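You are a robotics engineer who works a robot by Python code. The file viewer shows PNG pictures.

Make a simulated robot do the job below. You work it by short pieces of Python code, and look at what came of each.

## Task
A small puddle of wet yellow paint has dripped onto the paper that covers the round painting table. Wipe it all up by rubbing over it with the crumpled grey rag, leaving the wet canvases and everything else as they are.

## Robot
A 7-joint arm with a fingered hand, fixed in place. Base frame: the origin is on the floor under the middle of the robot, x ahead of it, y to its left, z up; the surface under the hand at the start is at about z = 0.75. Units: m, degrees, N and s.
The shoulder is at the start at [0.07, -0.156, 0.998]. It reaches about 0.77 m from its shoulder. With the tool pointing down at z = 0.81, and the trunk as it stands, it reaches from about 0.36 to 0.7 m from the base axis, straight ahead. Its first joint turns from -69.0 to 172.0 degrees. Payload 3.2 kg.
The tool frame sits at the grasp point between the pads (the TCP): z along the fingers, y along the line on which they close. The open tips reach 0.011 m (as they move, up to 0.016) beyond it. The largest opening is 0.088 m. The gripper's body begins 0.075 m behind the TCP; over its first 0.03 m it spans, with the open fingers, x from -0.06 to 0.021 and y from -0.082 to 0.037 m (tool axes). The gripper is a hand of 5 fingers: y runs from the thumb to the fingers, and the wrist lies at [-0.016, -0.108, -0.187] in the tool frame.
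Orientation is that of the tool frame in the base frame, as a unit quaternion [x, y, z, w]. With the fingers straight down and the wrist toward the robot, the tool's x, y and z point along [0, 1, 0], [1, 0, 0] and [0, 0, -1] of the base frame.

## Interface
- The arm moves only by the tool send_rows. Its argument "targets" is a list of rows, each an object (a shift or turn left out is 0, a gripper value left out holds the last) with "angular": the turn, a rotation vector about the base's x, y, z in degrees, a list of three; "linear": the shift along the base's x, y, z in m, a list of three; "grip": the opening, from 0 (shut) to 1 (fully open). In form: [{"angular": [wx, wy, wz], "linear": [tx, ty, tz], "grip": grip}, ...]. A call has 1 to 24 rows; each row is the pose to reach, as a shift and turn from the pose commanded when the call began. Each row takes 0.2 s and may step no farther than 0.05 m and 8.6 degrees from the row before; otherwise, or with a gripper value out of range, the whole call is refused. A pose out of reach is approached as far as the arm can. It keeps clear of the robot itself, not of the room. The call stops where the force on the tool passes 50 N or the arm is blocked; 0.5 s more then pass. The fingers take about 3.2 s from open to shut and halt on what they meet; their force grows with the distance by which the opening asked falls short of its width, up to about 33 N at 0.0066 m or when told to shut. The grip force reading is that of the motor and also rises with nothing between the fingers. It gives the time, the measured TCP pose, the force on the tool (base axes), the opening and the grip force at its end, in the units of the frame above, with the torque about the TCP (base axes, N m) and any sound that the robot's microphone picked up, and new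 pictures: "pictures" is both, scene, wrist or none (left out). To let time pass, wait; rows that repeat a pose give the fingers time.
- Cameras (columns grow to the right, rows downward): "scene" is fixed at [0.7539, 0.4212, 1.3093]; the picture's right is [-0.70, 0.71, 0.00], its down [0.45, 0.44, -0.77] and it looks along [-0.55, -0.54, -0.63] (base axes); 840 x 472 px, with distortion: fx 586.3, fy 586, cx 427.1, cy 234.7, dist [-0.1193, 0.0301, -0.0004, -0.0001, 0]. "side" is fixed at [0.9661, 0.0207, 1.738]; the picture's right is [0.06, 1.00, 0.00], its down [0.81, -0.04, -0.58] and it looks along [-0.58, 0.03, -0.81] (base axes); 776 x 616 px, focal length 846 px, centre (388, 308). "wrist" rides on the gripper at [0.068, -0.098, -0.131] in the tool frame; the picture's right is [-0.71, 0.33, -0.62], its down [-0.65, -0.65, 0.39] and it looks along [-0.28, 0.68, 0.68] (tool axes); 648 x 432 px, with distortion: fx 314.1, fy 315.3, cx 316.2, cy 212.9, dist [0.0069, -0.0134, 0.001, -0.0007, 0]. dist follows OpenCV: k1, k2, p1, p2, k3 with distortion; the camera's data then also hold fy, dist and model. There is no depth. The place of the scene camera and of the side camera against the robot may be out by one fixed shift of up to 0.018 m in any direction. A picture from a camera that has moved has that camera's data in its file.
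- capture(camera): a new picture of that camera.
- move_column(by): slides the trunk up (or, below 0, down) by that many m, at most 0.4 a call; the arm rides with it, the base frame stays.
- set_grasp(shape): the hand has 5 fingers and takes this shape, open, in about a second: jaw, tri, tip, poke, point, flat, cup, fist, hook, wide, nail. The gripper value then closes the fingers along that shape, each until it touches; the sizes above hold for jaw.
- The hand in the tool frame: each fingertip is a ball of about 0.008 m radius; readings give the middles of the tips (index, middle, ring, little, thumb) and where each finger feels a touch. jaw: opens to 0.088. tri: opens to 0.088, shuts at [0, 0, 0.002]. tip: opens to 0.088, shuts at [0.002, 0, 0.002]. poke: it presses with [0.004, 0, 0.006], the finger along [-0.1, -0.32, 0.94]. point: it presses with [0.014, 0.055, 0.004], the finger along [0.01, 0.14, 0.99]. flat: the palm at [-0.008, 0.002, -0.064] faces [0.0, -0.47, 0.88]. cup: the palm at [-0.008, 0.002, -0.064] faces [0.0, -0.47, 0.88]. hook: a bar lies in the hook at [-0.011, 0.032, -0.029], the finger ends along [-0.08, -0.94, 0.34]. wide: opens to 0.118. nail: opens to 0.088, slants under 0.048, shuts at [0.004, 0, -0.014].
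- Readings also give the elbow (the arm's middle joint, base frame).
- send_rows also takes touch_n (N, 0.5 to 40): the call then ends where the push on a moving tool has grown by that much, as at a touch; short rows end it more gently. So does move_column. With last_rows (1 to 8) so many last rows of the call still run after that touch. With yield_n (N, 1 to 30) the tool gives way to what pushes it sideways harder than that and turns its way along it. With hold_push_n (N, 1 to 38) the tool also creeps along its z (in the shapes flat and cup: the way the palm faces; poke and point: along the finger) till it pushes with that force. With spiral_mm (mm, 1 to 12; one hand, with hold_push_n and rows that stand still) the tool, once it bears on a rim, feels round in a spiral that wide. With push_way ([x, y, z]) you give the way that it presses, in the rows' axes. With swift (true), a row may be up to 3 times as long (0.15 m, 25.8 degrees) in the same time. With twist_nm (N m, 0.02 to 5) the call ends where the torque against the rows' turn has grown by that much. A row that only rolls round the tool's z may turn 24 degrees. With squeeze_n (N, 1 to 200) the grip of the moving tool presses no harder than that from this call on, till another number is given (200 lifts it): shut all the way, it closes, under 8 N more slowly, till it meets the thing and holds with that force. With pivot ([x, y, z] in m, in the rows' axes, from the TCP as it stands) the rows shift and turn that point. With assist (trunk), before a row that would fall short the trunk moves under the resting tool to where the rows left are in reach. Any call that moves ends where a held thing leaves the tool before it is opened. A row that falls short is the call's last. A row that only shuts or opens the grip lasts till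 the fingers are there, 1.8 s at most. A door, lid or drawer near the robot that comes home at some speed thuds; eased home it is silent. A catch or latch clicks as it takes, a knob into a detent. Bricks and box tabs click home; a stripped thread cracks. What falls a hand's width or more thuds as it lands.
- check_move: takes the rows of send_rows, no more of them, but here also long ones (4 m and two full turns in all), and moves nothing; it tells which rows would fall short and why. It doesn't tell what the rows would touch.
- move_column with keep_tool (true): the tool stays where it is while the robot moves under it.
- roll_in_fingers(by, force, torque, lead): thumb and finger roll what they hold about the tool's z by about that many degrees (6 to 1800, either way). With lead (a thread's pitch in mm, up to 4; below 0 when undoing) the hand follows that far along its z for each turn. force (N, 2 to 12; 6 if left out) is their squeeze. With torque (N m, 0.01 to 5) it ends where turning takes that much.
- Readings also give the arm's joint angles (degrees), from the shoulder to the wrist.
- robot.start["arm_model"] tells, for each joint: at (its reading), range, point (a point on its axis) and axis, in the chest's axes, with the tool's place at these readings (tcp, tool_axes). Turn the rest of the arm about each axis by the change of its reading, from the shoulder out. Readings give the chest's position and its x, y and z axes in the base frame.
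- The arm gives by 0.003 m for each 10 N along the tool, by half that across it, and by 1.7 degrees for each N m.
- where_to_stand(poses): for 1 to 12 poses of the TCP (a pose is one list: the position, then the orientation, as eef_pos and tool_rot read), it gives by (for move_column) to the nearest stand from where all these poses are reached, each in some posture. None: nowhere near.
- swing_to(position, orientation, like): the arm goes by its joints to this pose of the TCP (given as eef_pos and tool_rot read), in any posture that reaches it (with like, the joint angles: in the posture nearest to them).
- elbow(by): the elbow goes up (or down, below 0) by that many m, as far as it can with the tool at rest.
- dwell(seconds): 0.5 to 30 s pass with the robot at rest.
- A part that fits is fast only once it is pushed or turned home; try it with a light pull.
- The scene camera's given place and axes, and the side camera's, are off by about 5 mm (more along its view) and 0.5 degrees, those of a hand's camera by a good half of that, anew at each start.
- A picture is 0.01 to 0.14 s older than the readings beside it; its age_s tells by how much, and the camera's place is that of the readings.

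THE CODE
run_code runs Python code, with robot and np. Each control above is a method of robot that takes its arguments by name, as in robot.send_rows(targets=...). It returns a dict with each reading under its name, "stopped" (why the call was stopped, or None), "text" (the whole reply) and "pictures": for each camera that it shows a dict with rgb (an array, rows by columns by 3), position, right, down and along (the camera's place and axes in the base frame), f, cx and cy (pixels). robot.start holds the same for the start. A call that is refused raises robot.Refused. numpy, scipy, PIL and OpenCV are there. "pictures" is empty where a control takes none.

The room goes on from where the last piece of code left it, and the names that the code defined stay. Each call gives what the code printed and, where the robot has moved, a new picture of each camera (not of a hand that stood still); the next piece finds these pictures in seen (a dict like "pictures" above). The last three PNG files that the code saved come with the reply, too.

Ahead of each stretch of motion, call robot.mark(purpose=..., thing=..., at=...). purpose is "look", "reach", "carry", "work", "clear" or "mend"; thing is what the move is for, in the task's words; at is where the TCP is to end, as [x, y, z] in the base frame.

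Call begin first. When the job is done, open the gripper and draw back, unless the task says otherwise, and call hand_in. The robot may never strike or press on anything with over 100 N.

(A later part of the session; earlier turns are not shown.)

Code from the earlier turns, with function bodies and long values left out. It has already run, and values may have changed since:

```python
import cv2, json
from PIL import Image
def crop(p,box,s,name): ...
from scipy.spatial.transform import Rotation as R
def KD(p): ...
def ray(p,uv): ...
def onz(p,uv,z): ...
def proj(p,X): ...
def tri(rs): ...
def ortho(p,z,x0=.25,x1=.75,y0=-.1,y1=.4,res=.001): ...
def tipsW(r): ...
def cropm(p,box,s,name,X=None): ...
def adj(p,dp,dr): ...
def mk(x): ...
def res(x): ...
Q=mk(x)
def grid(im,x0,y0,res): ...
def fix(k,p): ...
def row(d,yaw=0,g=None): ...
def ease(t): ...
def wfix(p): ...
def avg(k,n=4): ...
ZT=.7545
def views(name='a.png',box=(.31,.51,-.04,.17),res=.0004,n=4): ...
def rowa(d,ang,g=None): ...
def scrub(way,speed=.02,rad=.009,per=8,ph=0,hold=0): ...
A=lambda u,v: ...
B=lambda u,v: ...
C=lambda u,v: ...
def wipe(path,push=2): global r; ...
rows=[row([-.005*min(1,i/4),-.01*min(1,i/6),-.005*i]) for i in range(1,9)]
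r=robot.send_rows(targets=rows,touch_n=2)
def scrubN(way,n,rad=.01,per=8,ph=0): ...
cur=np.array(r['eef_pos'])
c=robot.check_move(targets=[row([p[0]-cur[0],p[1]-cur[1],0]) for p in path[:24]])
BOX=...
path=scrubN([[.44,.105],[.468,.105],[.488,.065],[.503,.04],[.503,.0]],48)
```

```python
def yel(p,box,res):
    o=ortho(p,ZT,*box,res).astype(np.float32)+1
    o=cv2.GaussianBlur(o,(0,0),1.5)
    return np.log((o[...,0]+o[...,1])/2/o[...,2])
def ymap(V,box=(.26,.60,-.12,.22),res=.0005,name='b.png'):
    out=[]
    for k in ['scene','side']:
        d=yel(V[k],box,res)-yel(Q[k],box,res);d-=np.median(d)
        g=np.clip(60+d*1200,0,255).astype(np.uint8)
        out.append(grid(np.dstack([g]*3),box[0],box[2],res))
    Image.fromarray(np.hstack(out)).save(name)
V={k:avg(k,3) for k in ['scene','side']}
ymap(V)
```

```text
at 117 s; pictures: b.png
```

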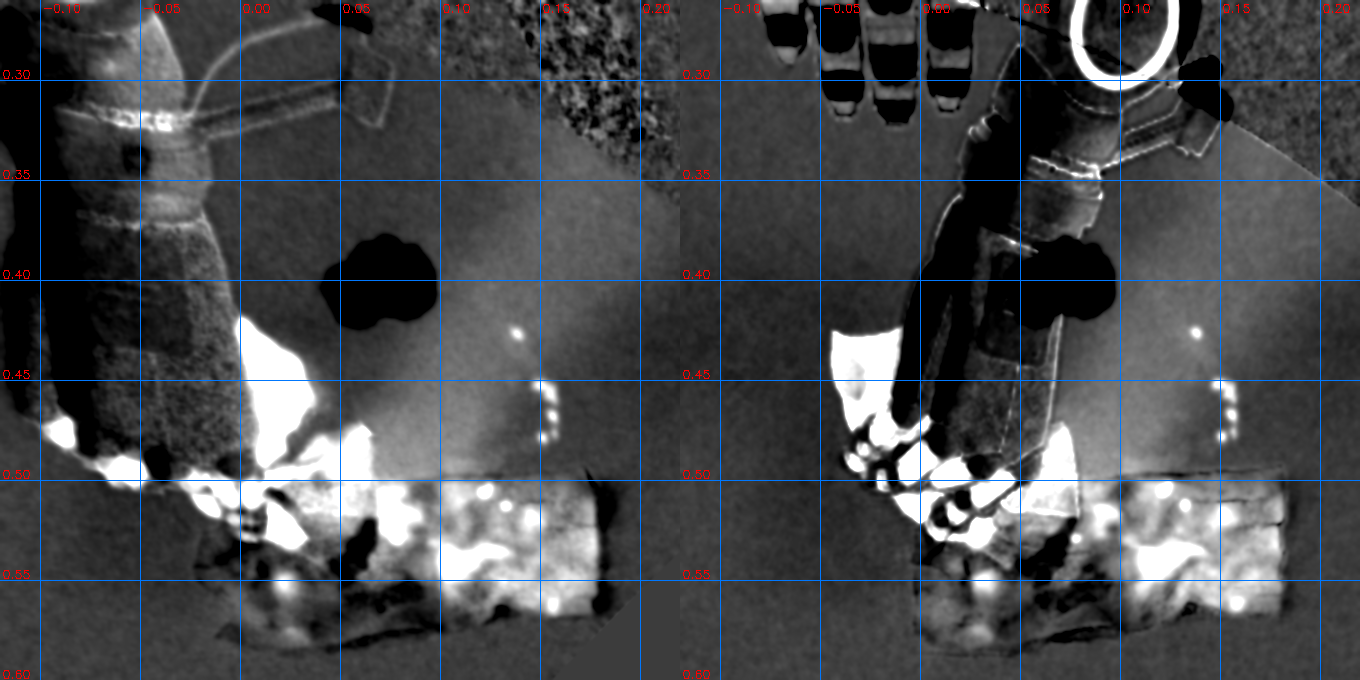

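```python
path=scrubN([[.518,.035],[.512,.07],[.502,.108],[.465,.13],[.44,.125],[.415,.10]],48,ph=np.pi/2)
cur=np.array(r['eef_pos'])
c=robot.check_move(targets=[row([p[0]-cur[0],p[1]-cur[1],0]) for p in path[1::2]]);print(c['text'])
if c['text'].startswith('every row'):
    wipe(path);print(r['fingertips'])
def ymap2(V,box=(.26,.60,-.12,.22),res=.0005,name='b.png'):
    out=[]
    for k in ['scene','side']:
        y=yel(V[k],box,res);g=np.clip(y*400+40,0,255).astype(np.uint8)
        d=(y*400+40-cv2.medianBlur(g,61))/400
        g=np.clip(60+d*1200,0,255).astype(np.uint8)
        out.append(grid(np.dstack([g]*3),box[0],box[2],res))
    Image.fromarray(np.hstack(out)).save(name)
V=views(box=BOX,res=.0005,n=2);ymap2(V)
```

```text
speed 0.022532266668812247
every row is in reach
fingertips at the last pose, as now bent (base frame): [[0.438, 0.106, 0.758], [0.411, 0.088, 0.77], [0.422, 0.075, 0.78], [0.423, 0.068, 0.798], [0.424, 0.107, 0.765]]
122.7 [0.5034, 0.1135, 0.7649] [0.0, 0.1, 2.4] 0.0046 33.4 None
128.4 [0.4156, 0.0999, 0.7656] [-1.1, -0.8, 2.6] 0.0041 25.1 None
[[0.0073, 0.0252, 0.003], [-0.0103, -0.0038, 0.002], [-0.028, 0.0056, -0.0004], [-0.0437, 0.0054, -0.0118], [0.0062, 0.0096, -0.0044]]
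at 131 s; pictures: scene, wrist, side, a.png, b.png
```

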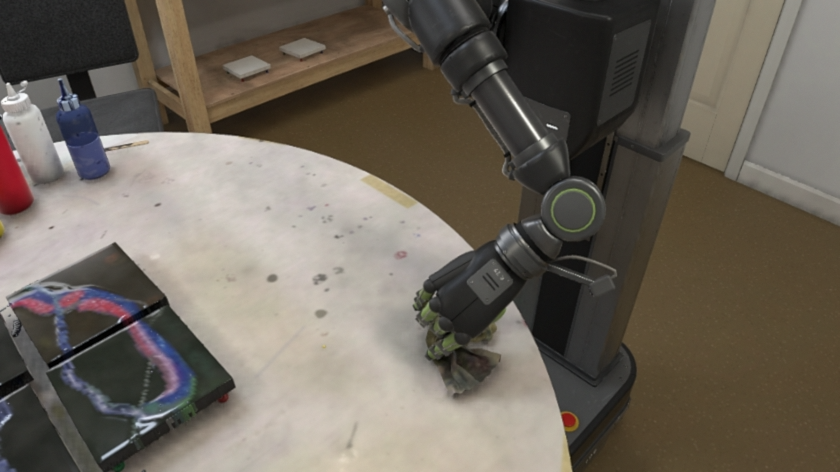

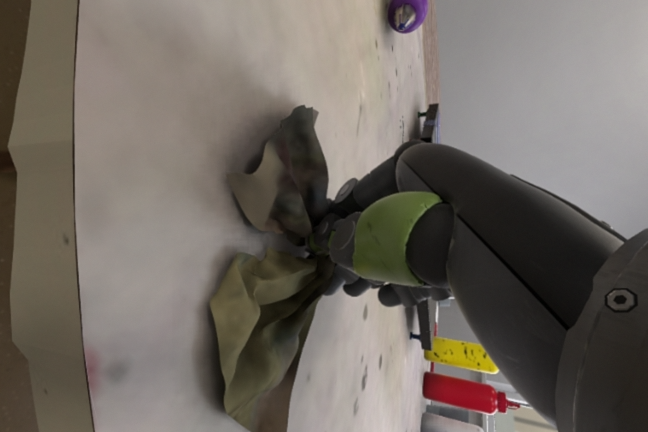

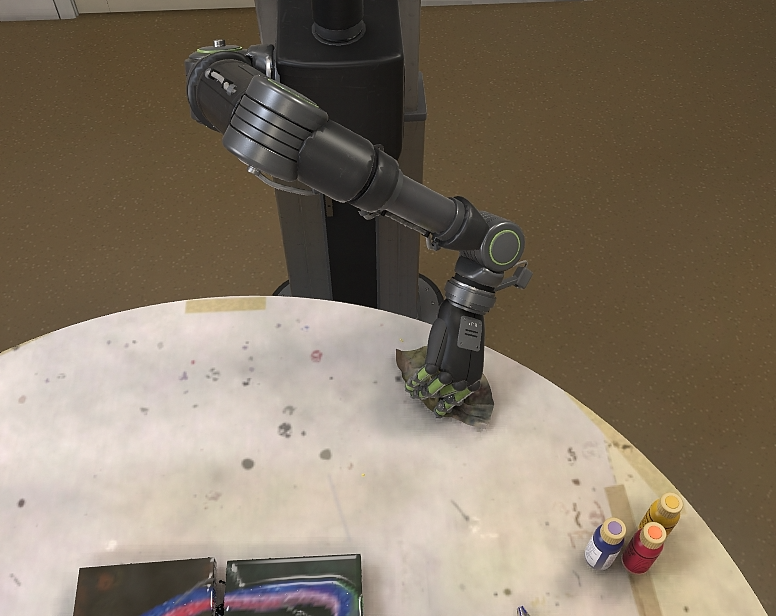

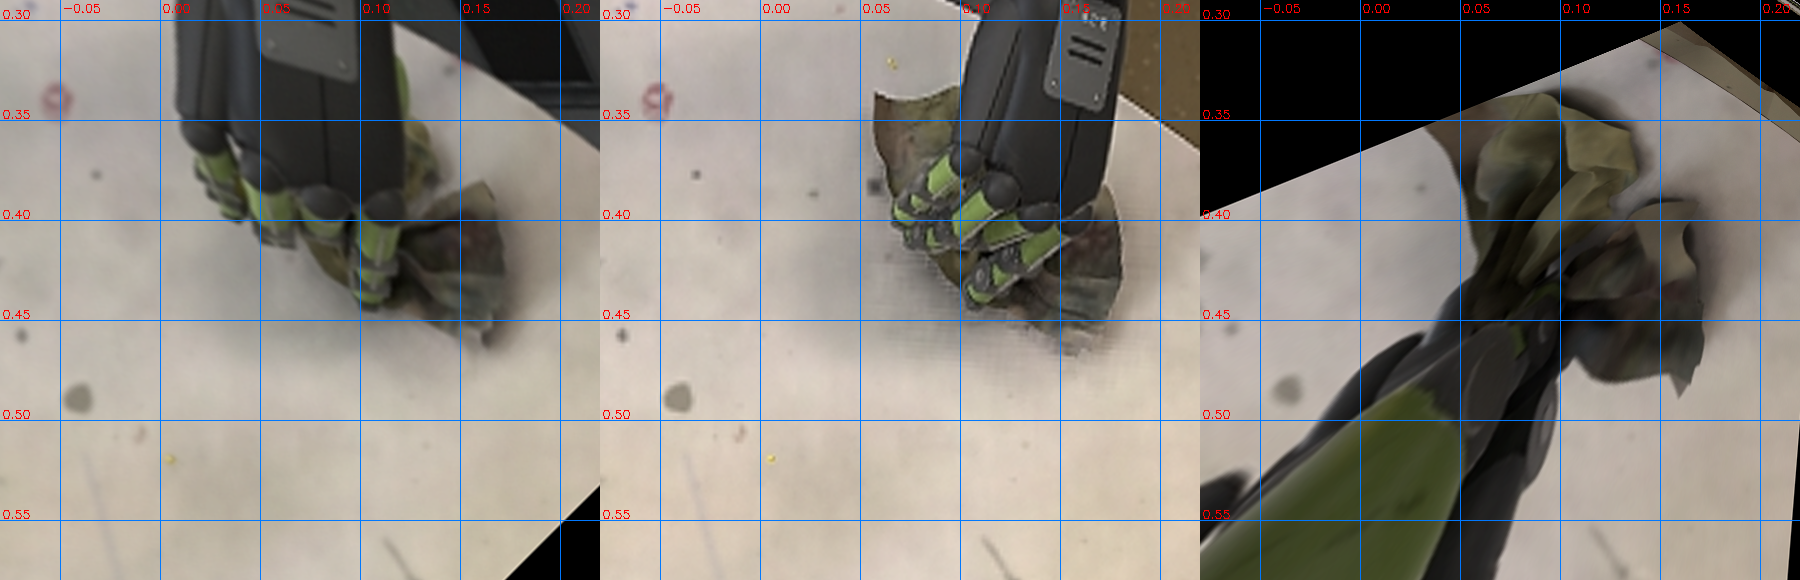

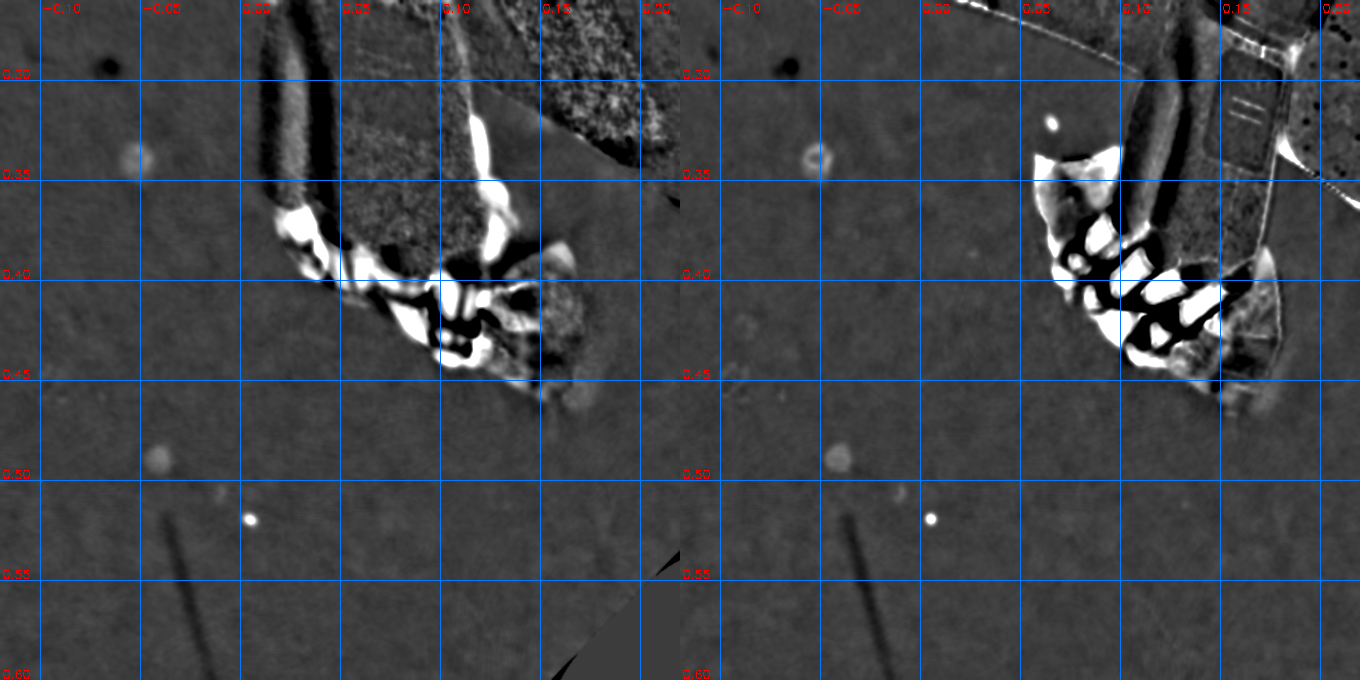

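```python
def spot(c,n_go,n_rub,rad=.011,per=8):
    c0=np.array(r['eef_pos'][:2]);c=np.array(c);n=n_go+n_rub;out=[]
    ph=np.arctan2(*(c-c0)[::-1])
    for i in range(1,n+1):
        a=ph+2*np.pi*(i-n_go)/per
        out.append(c0+(c-c0)*ease(min(1,i/n_go))+np.clip(min((i-n_go+3)/3,(n-i)/2),0,1)*rad*np.array([np.cos(a),np.sin(a)]))
    return out
path=spot([.32,.028],9,15)
cur=np.array(r['eef_pos'])
c=robot.check_move(targets=[row([p[0]-cur[0],p[1]-cur[1],0]) for p in path]);print(c['text'])
if c['text'].startswith('every row'):
    wipe(path);print(r['fingertips'])
    V=views(box=BOX,res=.0005,n=1);ymap2(V)
```

```text
every row is in reach
fingertips at the last pose, as now bent (base frame): [[0.344, 0.034, 0.758], [0.315, 0.017, 0.769], [0.326, 0.004, 0.78], [0.328, -0.004, 0.798], [0.328, 0.035, 0.765]]
136.0 [0.3182, 0.0268, 0.7654] [-0.5, 0.6, 0.9] 0.0037 15.0 None
[[0.0073, 0.0252, 0.003], [-0.0107, -0.0061, 0.0004], [-0.028, 0.0056, -0.0004], [-0.0437, 0.0054, -0.0118], [0.0047, 0.0089, -0.0036]]
at 138 s; pictures: scene, wrist, side, a.png, b.png
```

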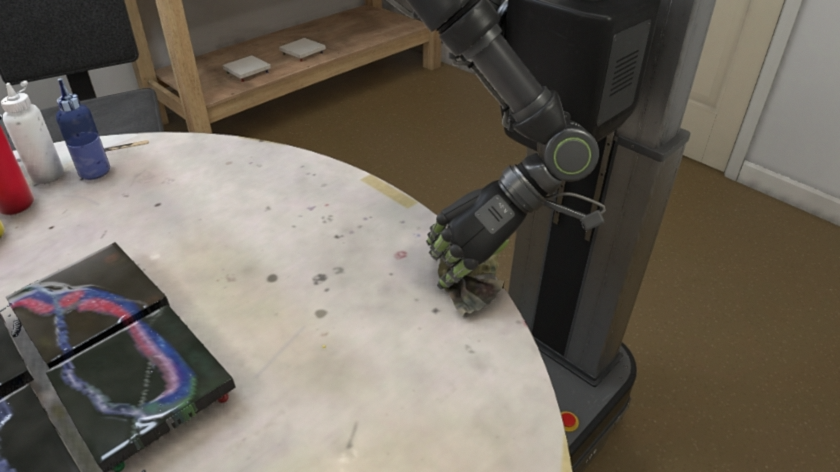

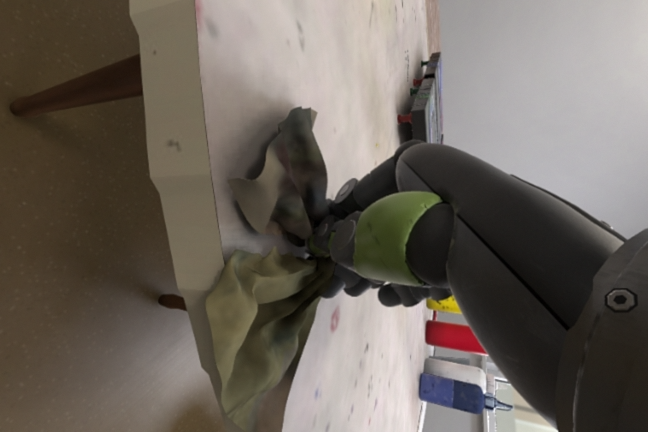

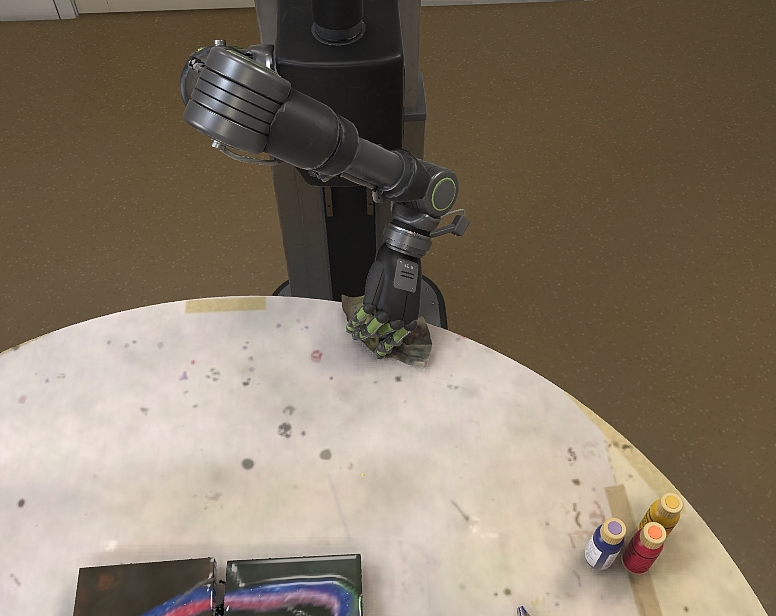

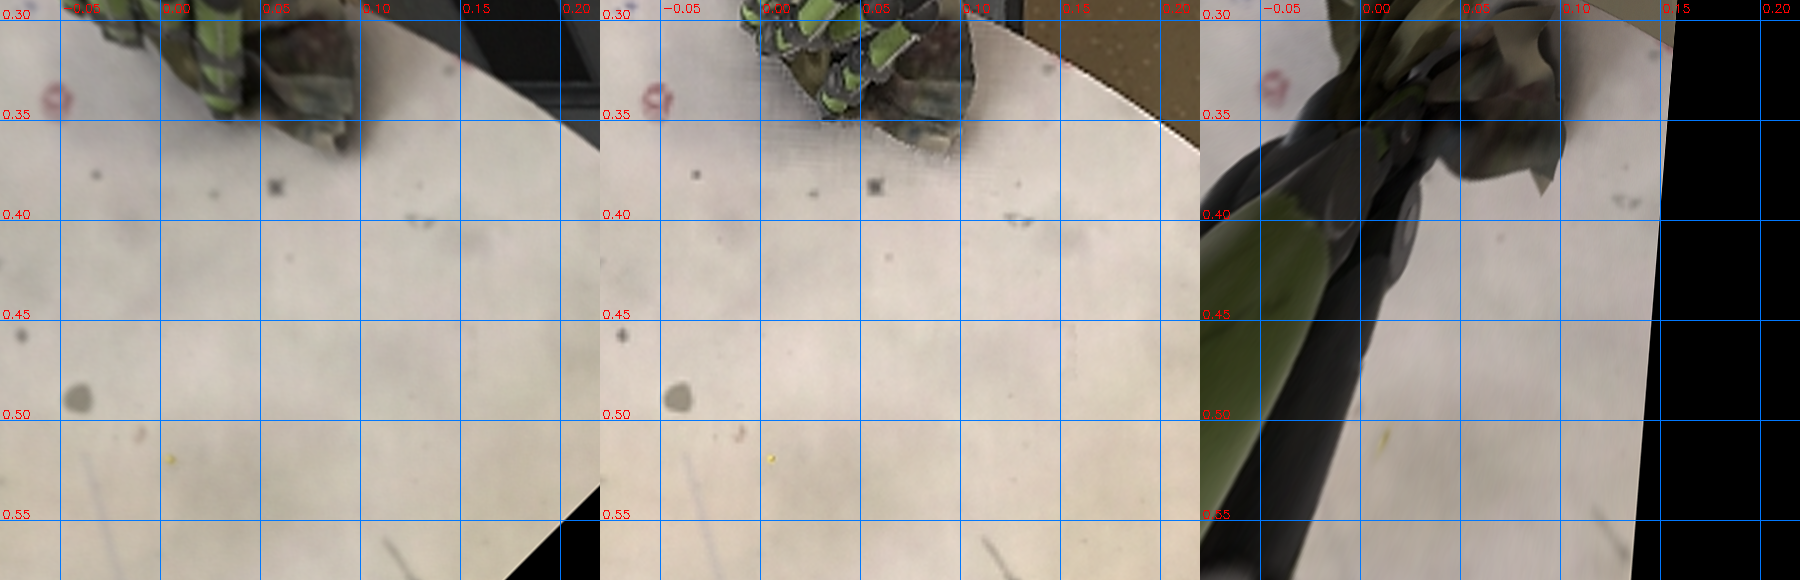

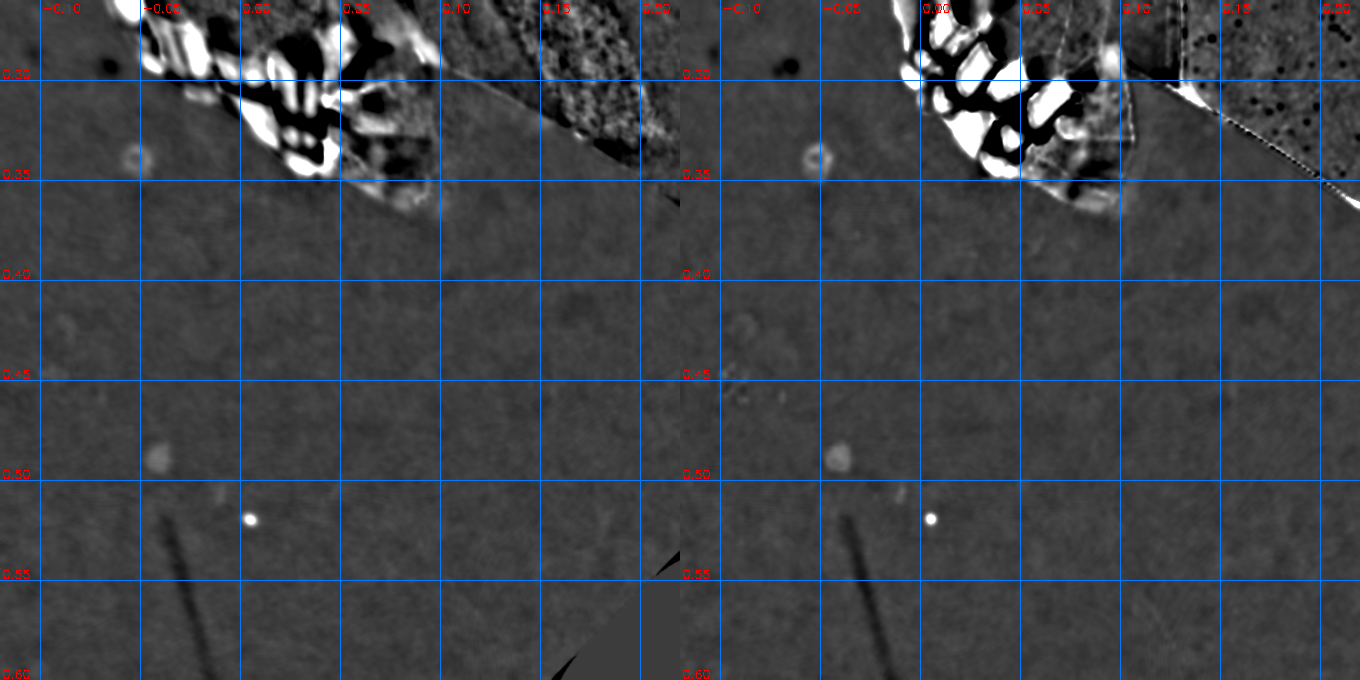

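```python
path=spot([.513,-.035],10,14)
cur=np.array(r['eef_pos'])
c=robot.check_move(targets=[row([p[0]-cur[0],p[1]-cur[1],0]) for p in path]);print(c['text'])
if c['text'].startswith('every row'):
    wipe(path);print(r['fingertips'])
    V=views(box=BOX,res=.0005,n=2);ymap2(V)
```

```text
every row is in reach
fingertips at the last pose, as now bent (base frame): [[0.538, -0.028, 0.758], [0.508, -0.045, 0.77], [0.521, -0.058, 0.779], [0.523, -0.065, 0.798], [0.522, -0.028, 0.765]]
147.7 [0.5152, -0.035, 0.7646] [0.2, -1.1, 1.7] 0.0044 15.2 None
[[0.0073, 0.0252, 0.003], [-0.0111, -0.0078, -0.0004], [-0.028, 0.0056, -0.0004], [-0.0437, 0.0054, -0.0118], [0.0047, 0.0089, -0.0036]]
at 149 s; pictures: scene, wrist, side, a.png, b.png
```

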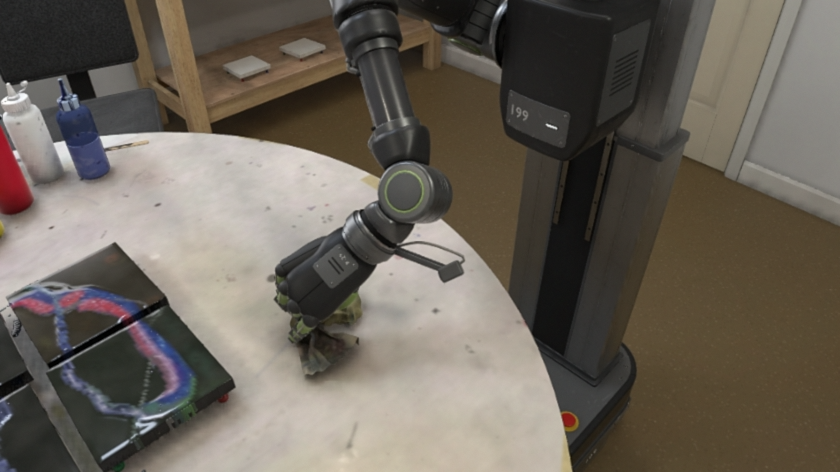

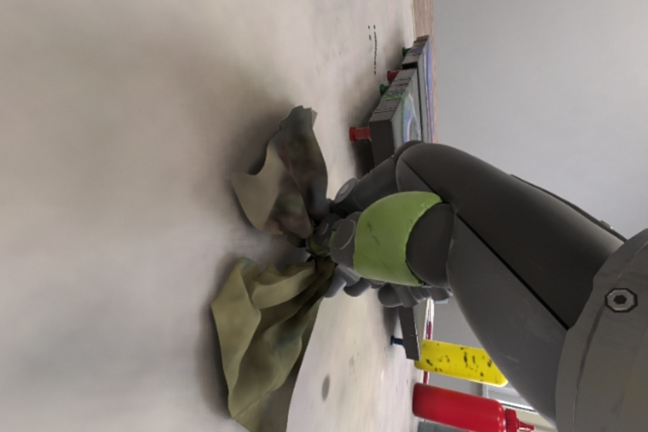

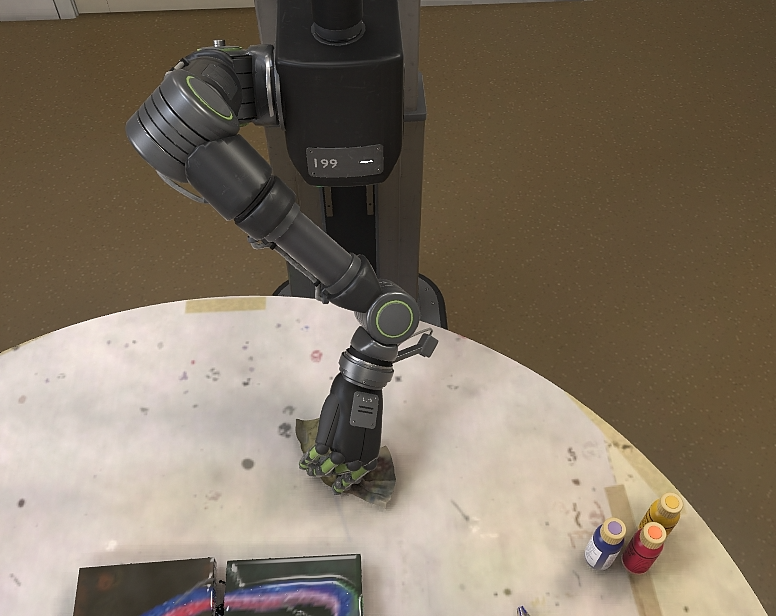

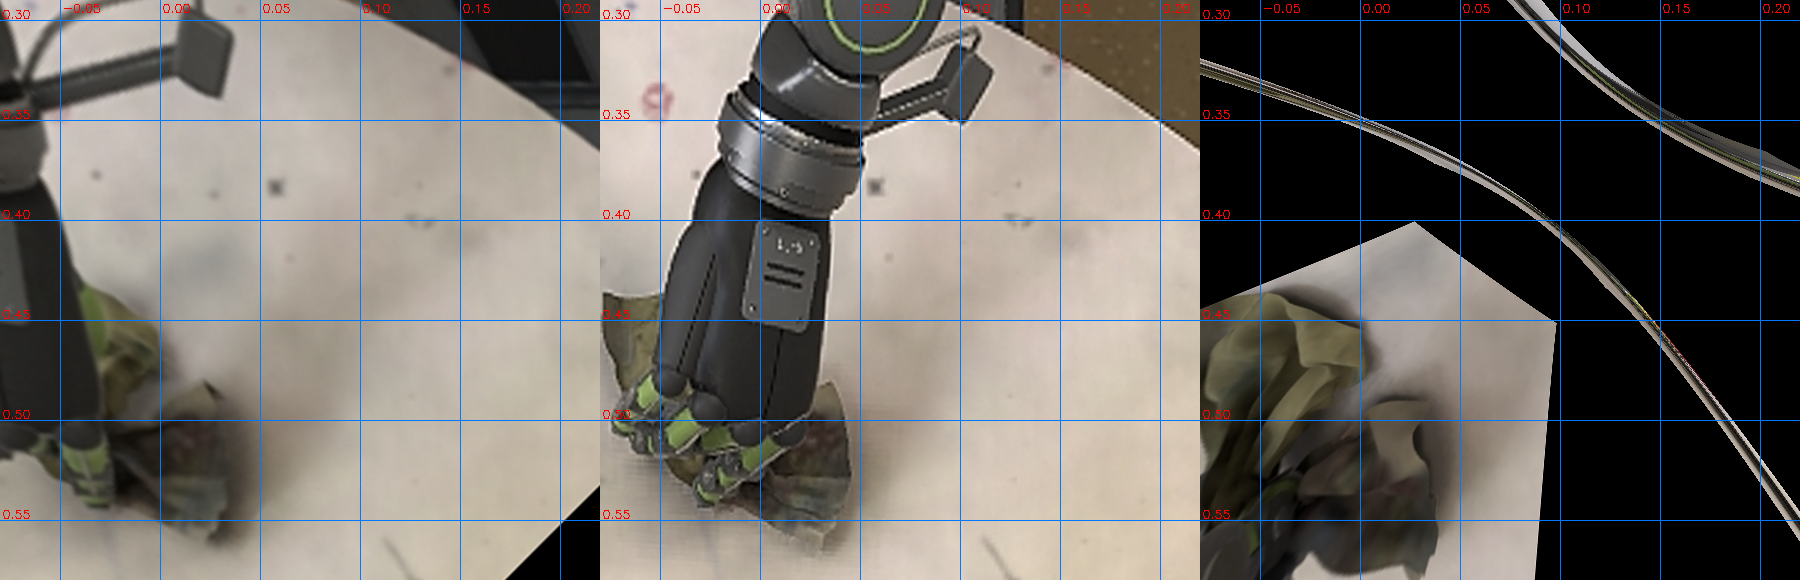

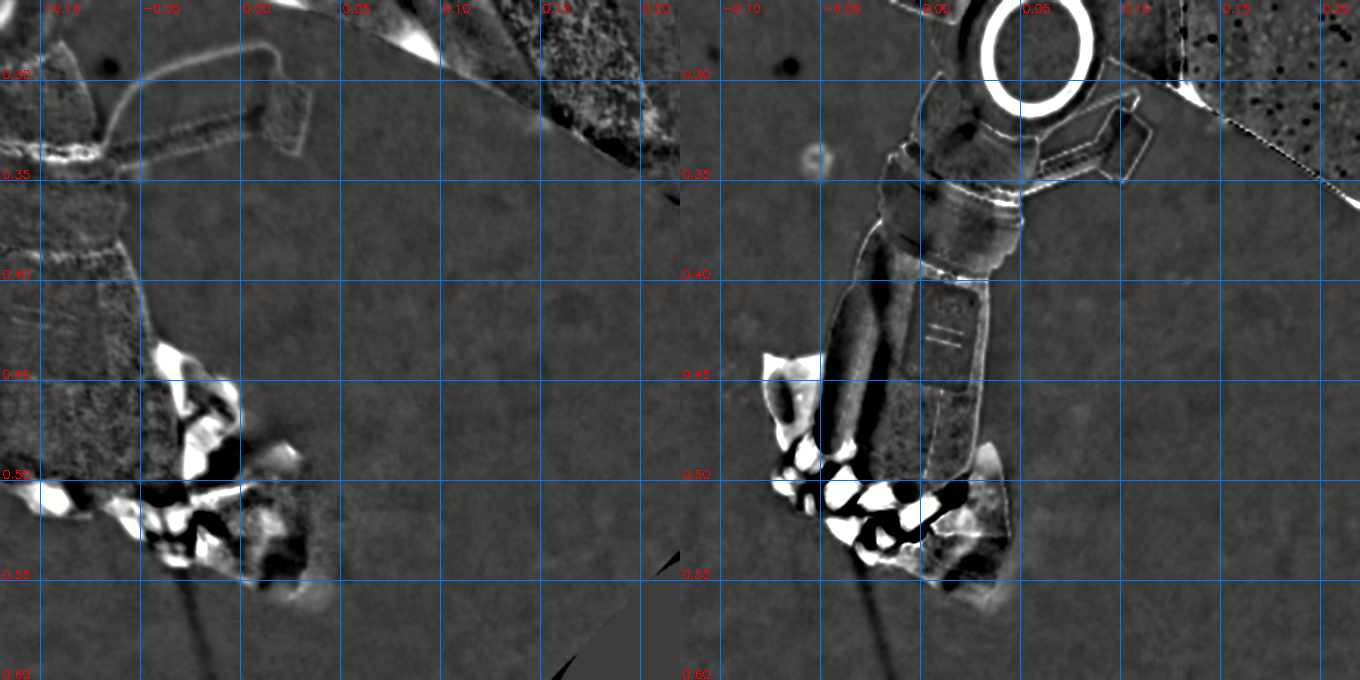

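```python
cur=np.array(r['eef_pos']);tgt=np.array([.548,.095,.795]);d=tgt-cur
Rn=R.from_rotvec([0,0,np.radians(28)])*R.from_quat([2**-.5,2**-.5,0,0])
rv=(Rn*R.from_quat(r['tool_rot']).inv()).as_rotvec(degrees=True)
N=11;rows=[]
for i in range(1,N+1):
    t=i/N;e=ease(max(0,(t-.1)/.9));ez=ease(min(1,t*2.5))
    rows.append(rowa([d[0]*e,d[1]*e,d[2]*ez+.01*np.sin(np.pi*t)**2],rv*e))
c=robot.check_move(targets=rows);print(c['text'])
if c['text'].startswith('every row'):
    robot.mark(purpose='carry',thing='crumpled grey rag',at=[.548,.095,.768])
    r=robot.send_rows(targets=rows);print(r['text'])
    BOX=(.32,.64,-.08,.22)
    V=views(box=BOX,res=.0005,n=2);ymap2(V)
```

```text
every row is in reach
fingertips at the last pose, as now bent (base frame): [[0.565, 0.114, 0.791], [0.547, 0.082, 0.794], [0.564, 0.073, 0.794], [0.573, 0.059, 0.806], [0.553, 0.104, 0.798]]
t: 151.5
eef_pos: [0.5454, 0.0966, 0.7949]
tool_rot: [0.516, 0.857, 0.001, 0.0]
ft_force: [0.1, 1.3, -0.8]
ft_torque: [0.03, 0.0, 0.03]
grip_width: 0.0039
grasp_force: 14.7
shape: jaw
fingertips: [[0.008, 0.0257, 0.0033], [-0.0104, -0.0062, -0.0007], [-0.028, 0.0056, -0.0004], [-0.0437, 0.0054, -0.0118], [0.0047, 0.0089, -0.0036]]
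joint angles: [115.8, 16.3, 56.4, 90.3, 85.2, 38.6, -126.8]
elbow: [0.2979, -0.2033, 1.0924]
joints allow a turn about the tool's z of: [90.0, -20.0]
trunk travel left (down, up): [-0.624, 0.216]
chest position: [-0.0, -0.0018, 0.9986]
chest axes: [[1.0, 0.0, -0.0009], [0.0, 1.0, 0.0006], [0.0009, -0.0006, 1.0]]
at 155 s; pictures: scene, wrist, side, a.png, b.png
```

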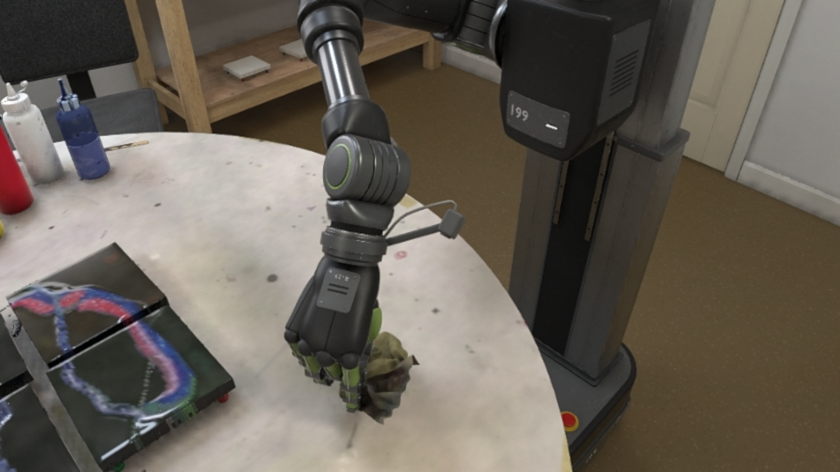

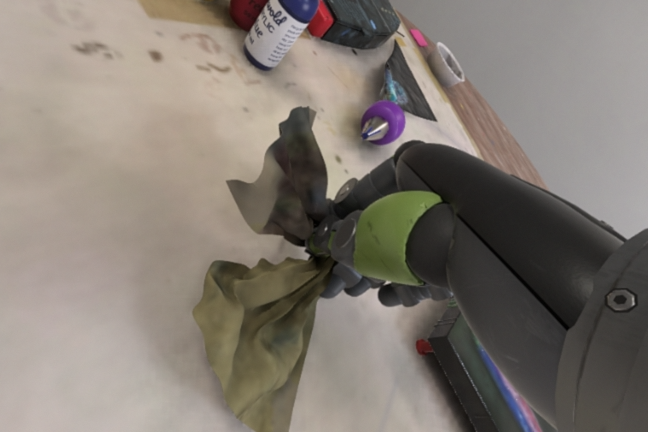

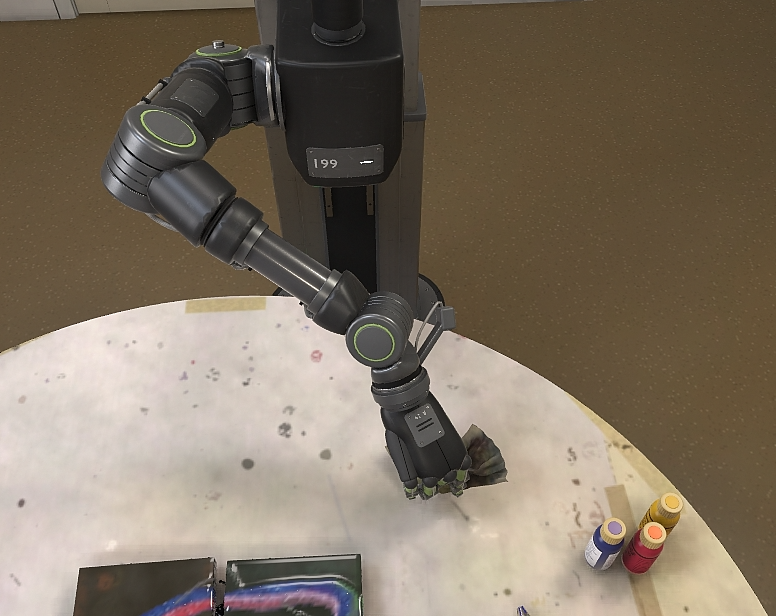

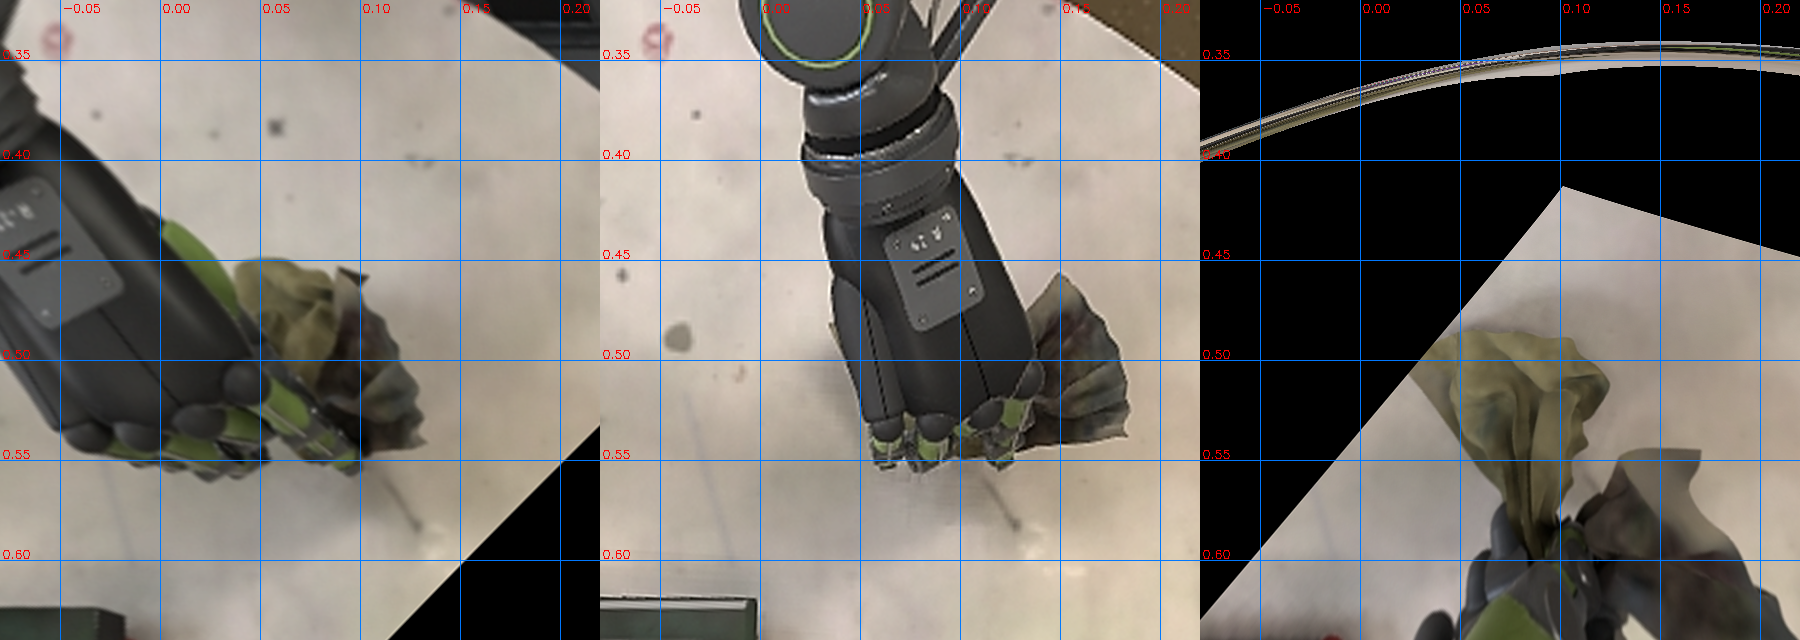

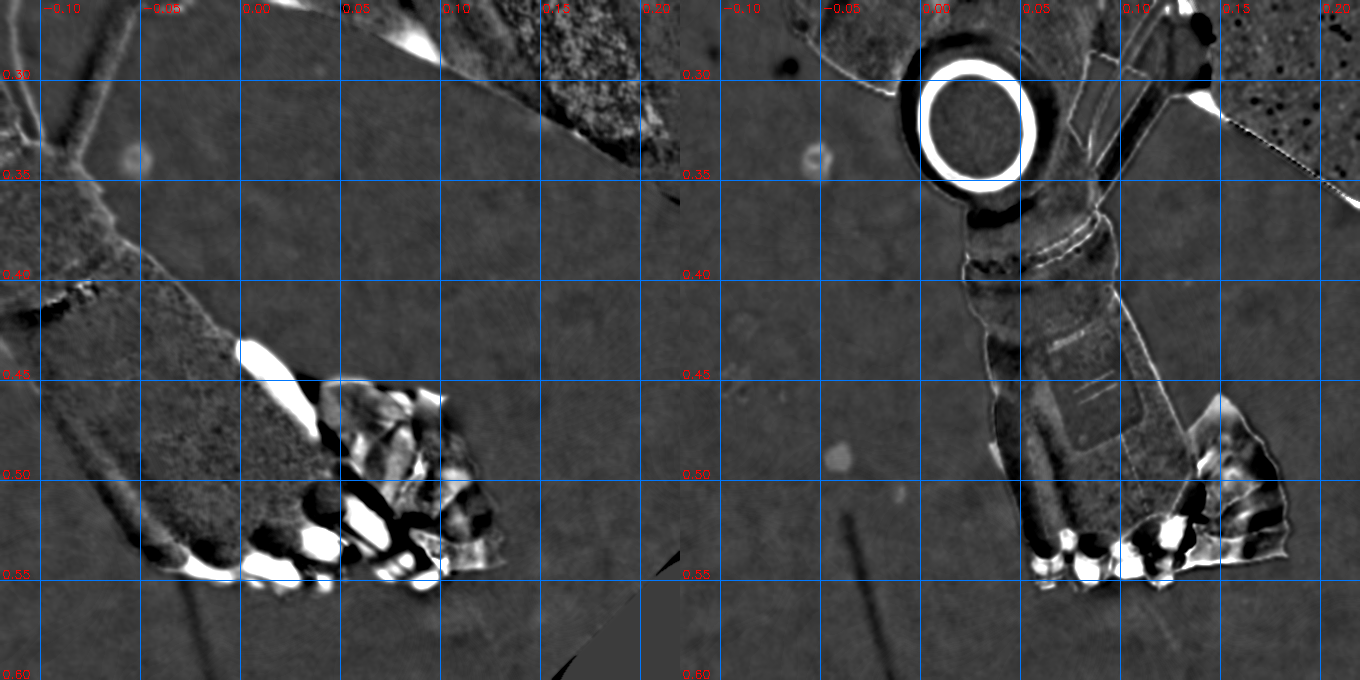

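```python
robot.mark(purpose='carry',thing='crumpled grey rag',at=[.556,.091,.769])
rows=[row([.01*i/6,-.005*i/6,-.026*i/6]) for i in range(1,7)]
r=robot.send_rows(targets=rows,touch_n=3);print(r['eef_pos'],r['stopped'])
robot.mark(purpose='clear',thing='crumpled grey rag',at=[.556,.091,.775])
r=robot.send_rows(targets=[row([0,0,0],0,.45),row([0,0,0],0,.85)]);print(r['text'])
```

```text
[0.5568, 0.0886, 0.7691] None
t: 160.3
eef_pos: [0.5568, 0.0886, 0.7692]
tool_rot: [0.516, 0.857, 0.001, 0.0]
ft_force: [-0.1, 0.6, 0.4]
mean force: [-0.15, 0.02, 0.0]
ft_torque: [0.04, 0.01, 0.0]
grip_width: 0.071
grasp_force: 0.0
shape: jaw
fingertips: [[0.0073, 0.0409, 0.0011], [-0.0103, 0.0448, 0.0037], [-0.0283, 0.0448, -0.0003], [-0.0442, 0.0422, -0.018], [-0.0002, -0.0458, 0.0016]]
joint angles: [112.4, 15.3, 54.6, 87.2, 83.3, 35.8, -127.1]
elbow: [0.3043, -0.1991, 1.0773]
joints allow a turn about the tool's z of: [90.0, -20.0]
trunk travel left (down, up): [-0.624, 0.216]
chest position: [0.0001, -0.0018, 0.9986]
chest axes: [[1.0, 0.0, -0.001], [0.0, 1.0, 0.0006], [0.001, -0.0006, 1.0]]
at 160 s; pictures: scene, wrist, side
```

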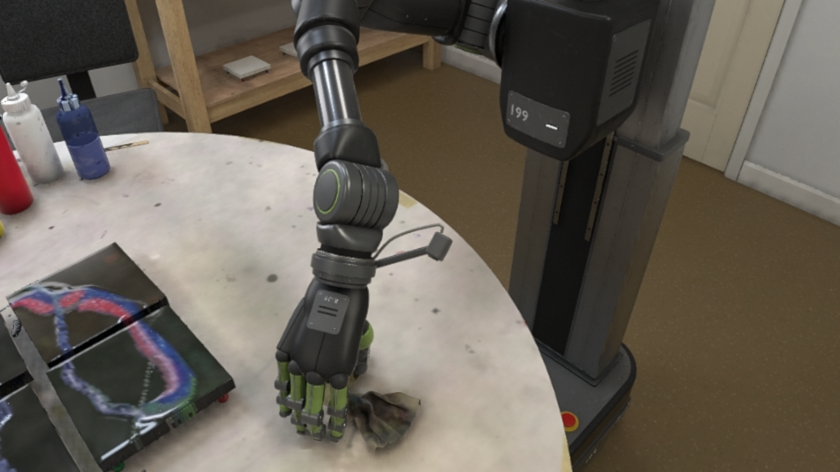

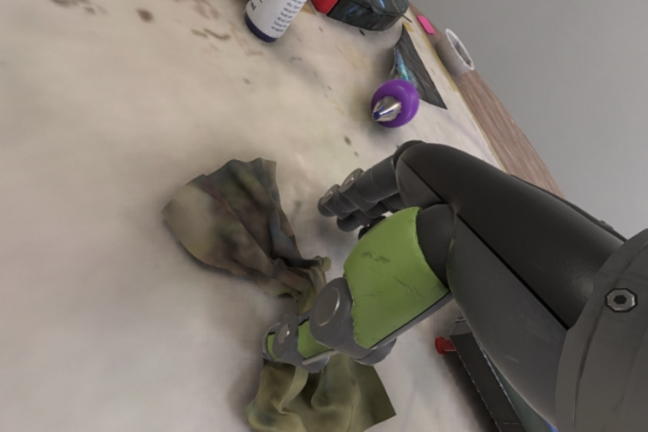

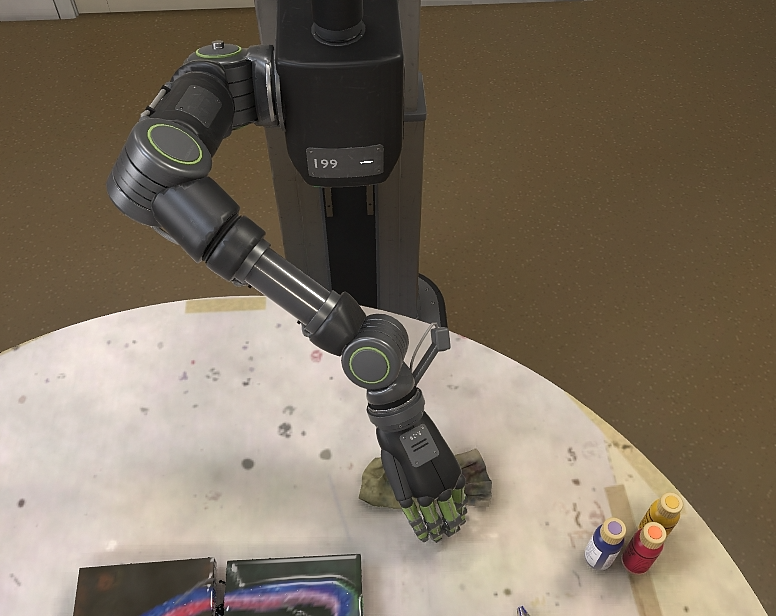

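```python
cur=np.array(r['eef_pos']);tgt=np.array([.46,-.01,1.0]);d=tgt-cur
N=12;rows=[]
for i in range(1,N+1):
    t=i/N;e=ease(max(0,(t-.25)/.75))
    rows.append(row([d[0]*e,d[1]*e,d[2]*ease(t)],-28*e,.85+.15*e))
c=robot.check_move(targets=rows);print(c['text'])
if c['text'].startswith('every row'):
    robot.mark(purpose='clear',thing='crumpled grey rag',at=[.46,-.01,1.0])
    r=robot.send_rows(targets=rows);print(r['text'])
    V=views(box=(.27,.67,-.08,.22),res=.0005,n=3);ymap2(V,box=(.25,.66,-.2,.25))
    cropm(V['wrist'],(0,100,330,432),3,'c.png')
```

```text
every row is in reach
fingertips at the last pose, as now bent (base frame): [[0.501, -0.001, 0.998], [0.505, -0.019, 0.996], [0.505, -0.037, 0.999], [0.502, -0.054, 1.017], [0.414, -0.009, 0.997]]
t: 163.8
eef_pos: [0.4595, -0.0087, 1.0008]
tool_rot: [0.706, 0.708, -0.003, -0.001]
ft_force: [-0.2, -0.3, -0.5]
ft_torque: [0.02, -0.02, -0.02]
grip_width: 0.0869
grasp_force: 0.0
shape: jaw
fingertips: [[0.0087, 0.0499, 0.0], [-0.0097, 0.0513, 0.0032], [-0.0285, 0.0486, 0.0003], [-0.0457, 0.0441, -0.0182], [0.0001, -0.0526, 0.0025]]
joint angles: [148.3, 36.0, 64.0, 109.4, 102.7, 72.7, -112.7]
elbow: [0.1951, -0.2809, 1.1754]
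joints allow a turn about the tool's z of: [100.0, -50.0]
trunk travel left (down, up): [-0.624, 0.216]
chest position: [0.0004, -0.0008, 0.9984]
chest axes: [[1.0, 0.0, -0.0005], [0.0, 1.0, 0.0009], [0.0005, -0.0009, 1.0]]
at 164 s; pictures: scene, wrist, side, a.png, b.png, c.png
```

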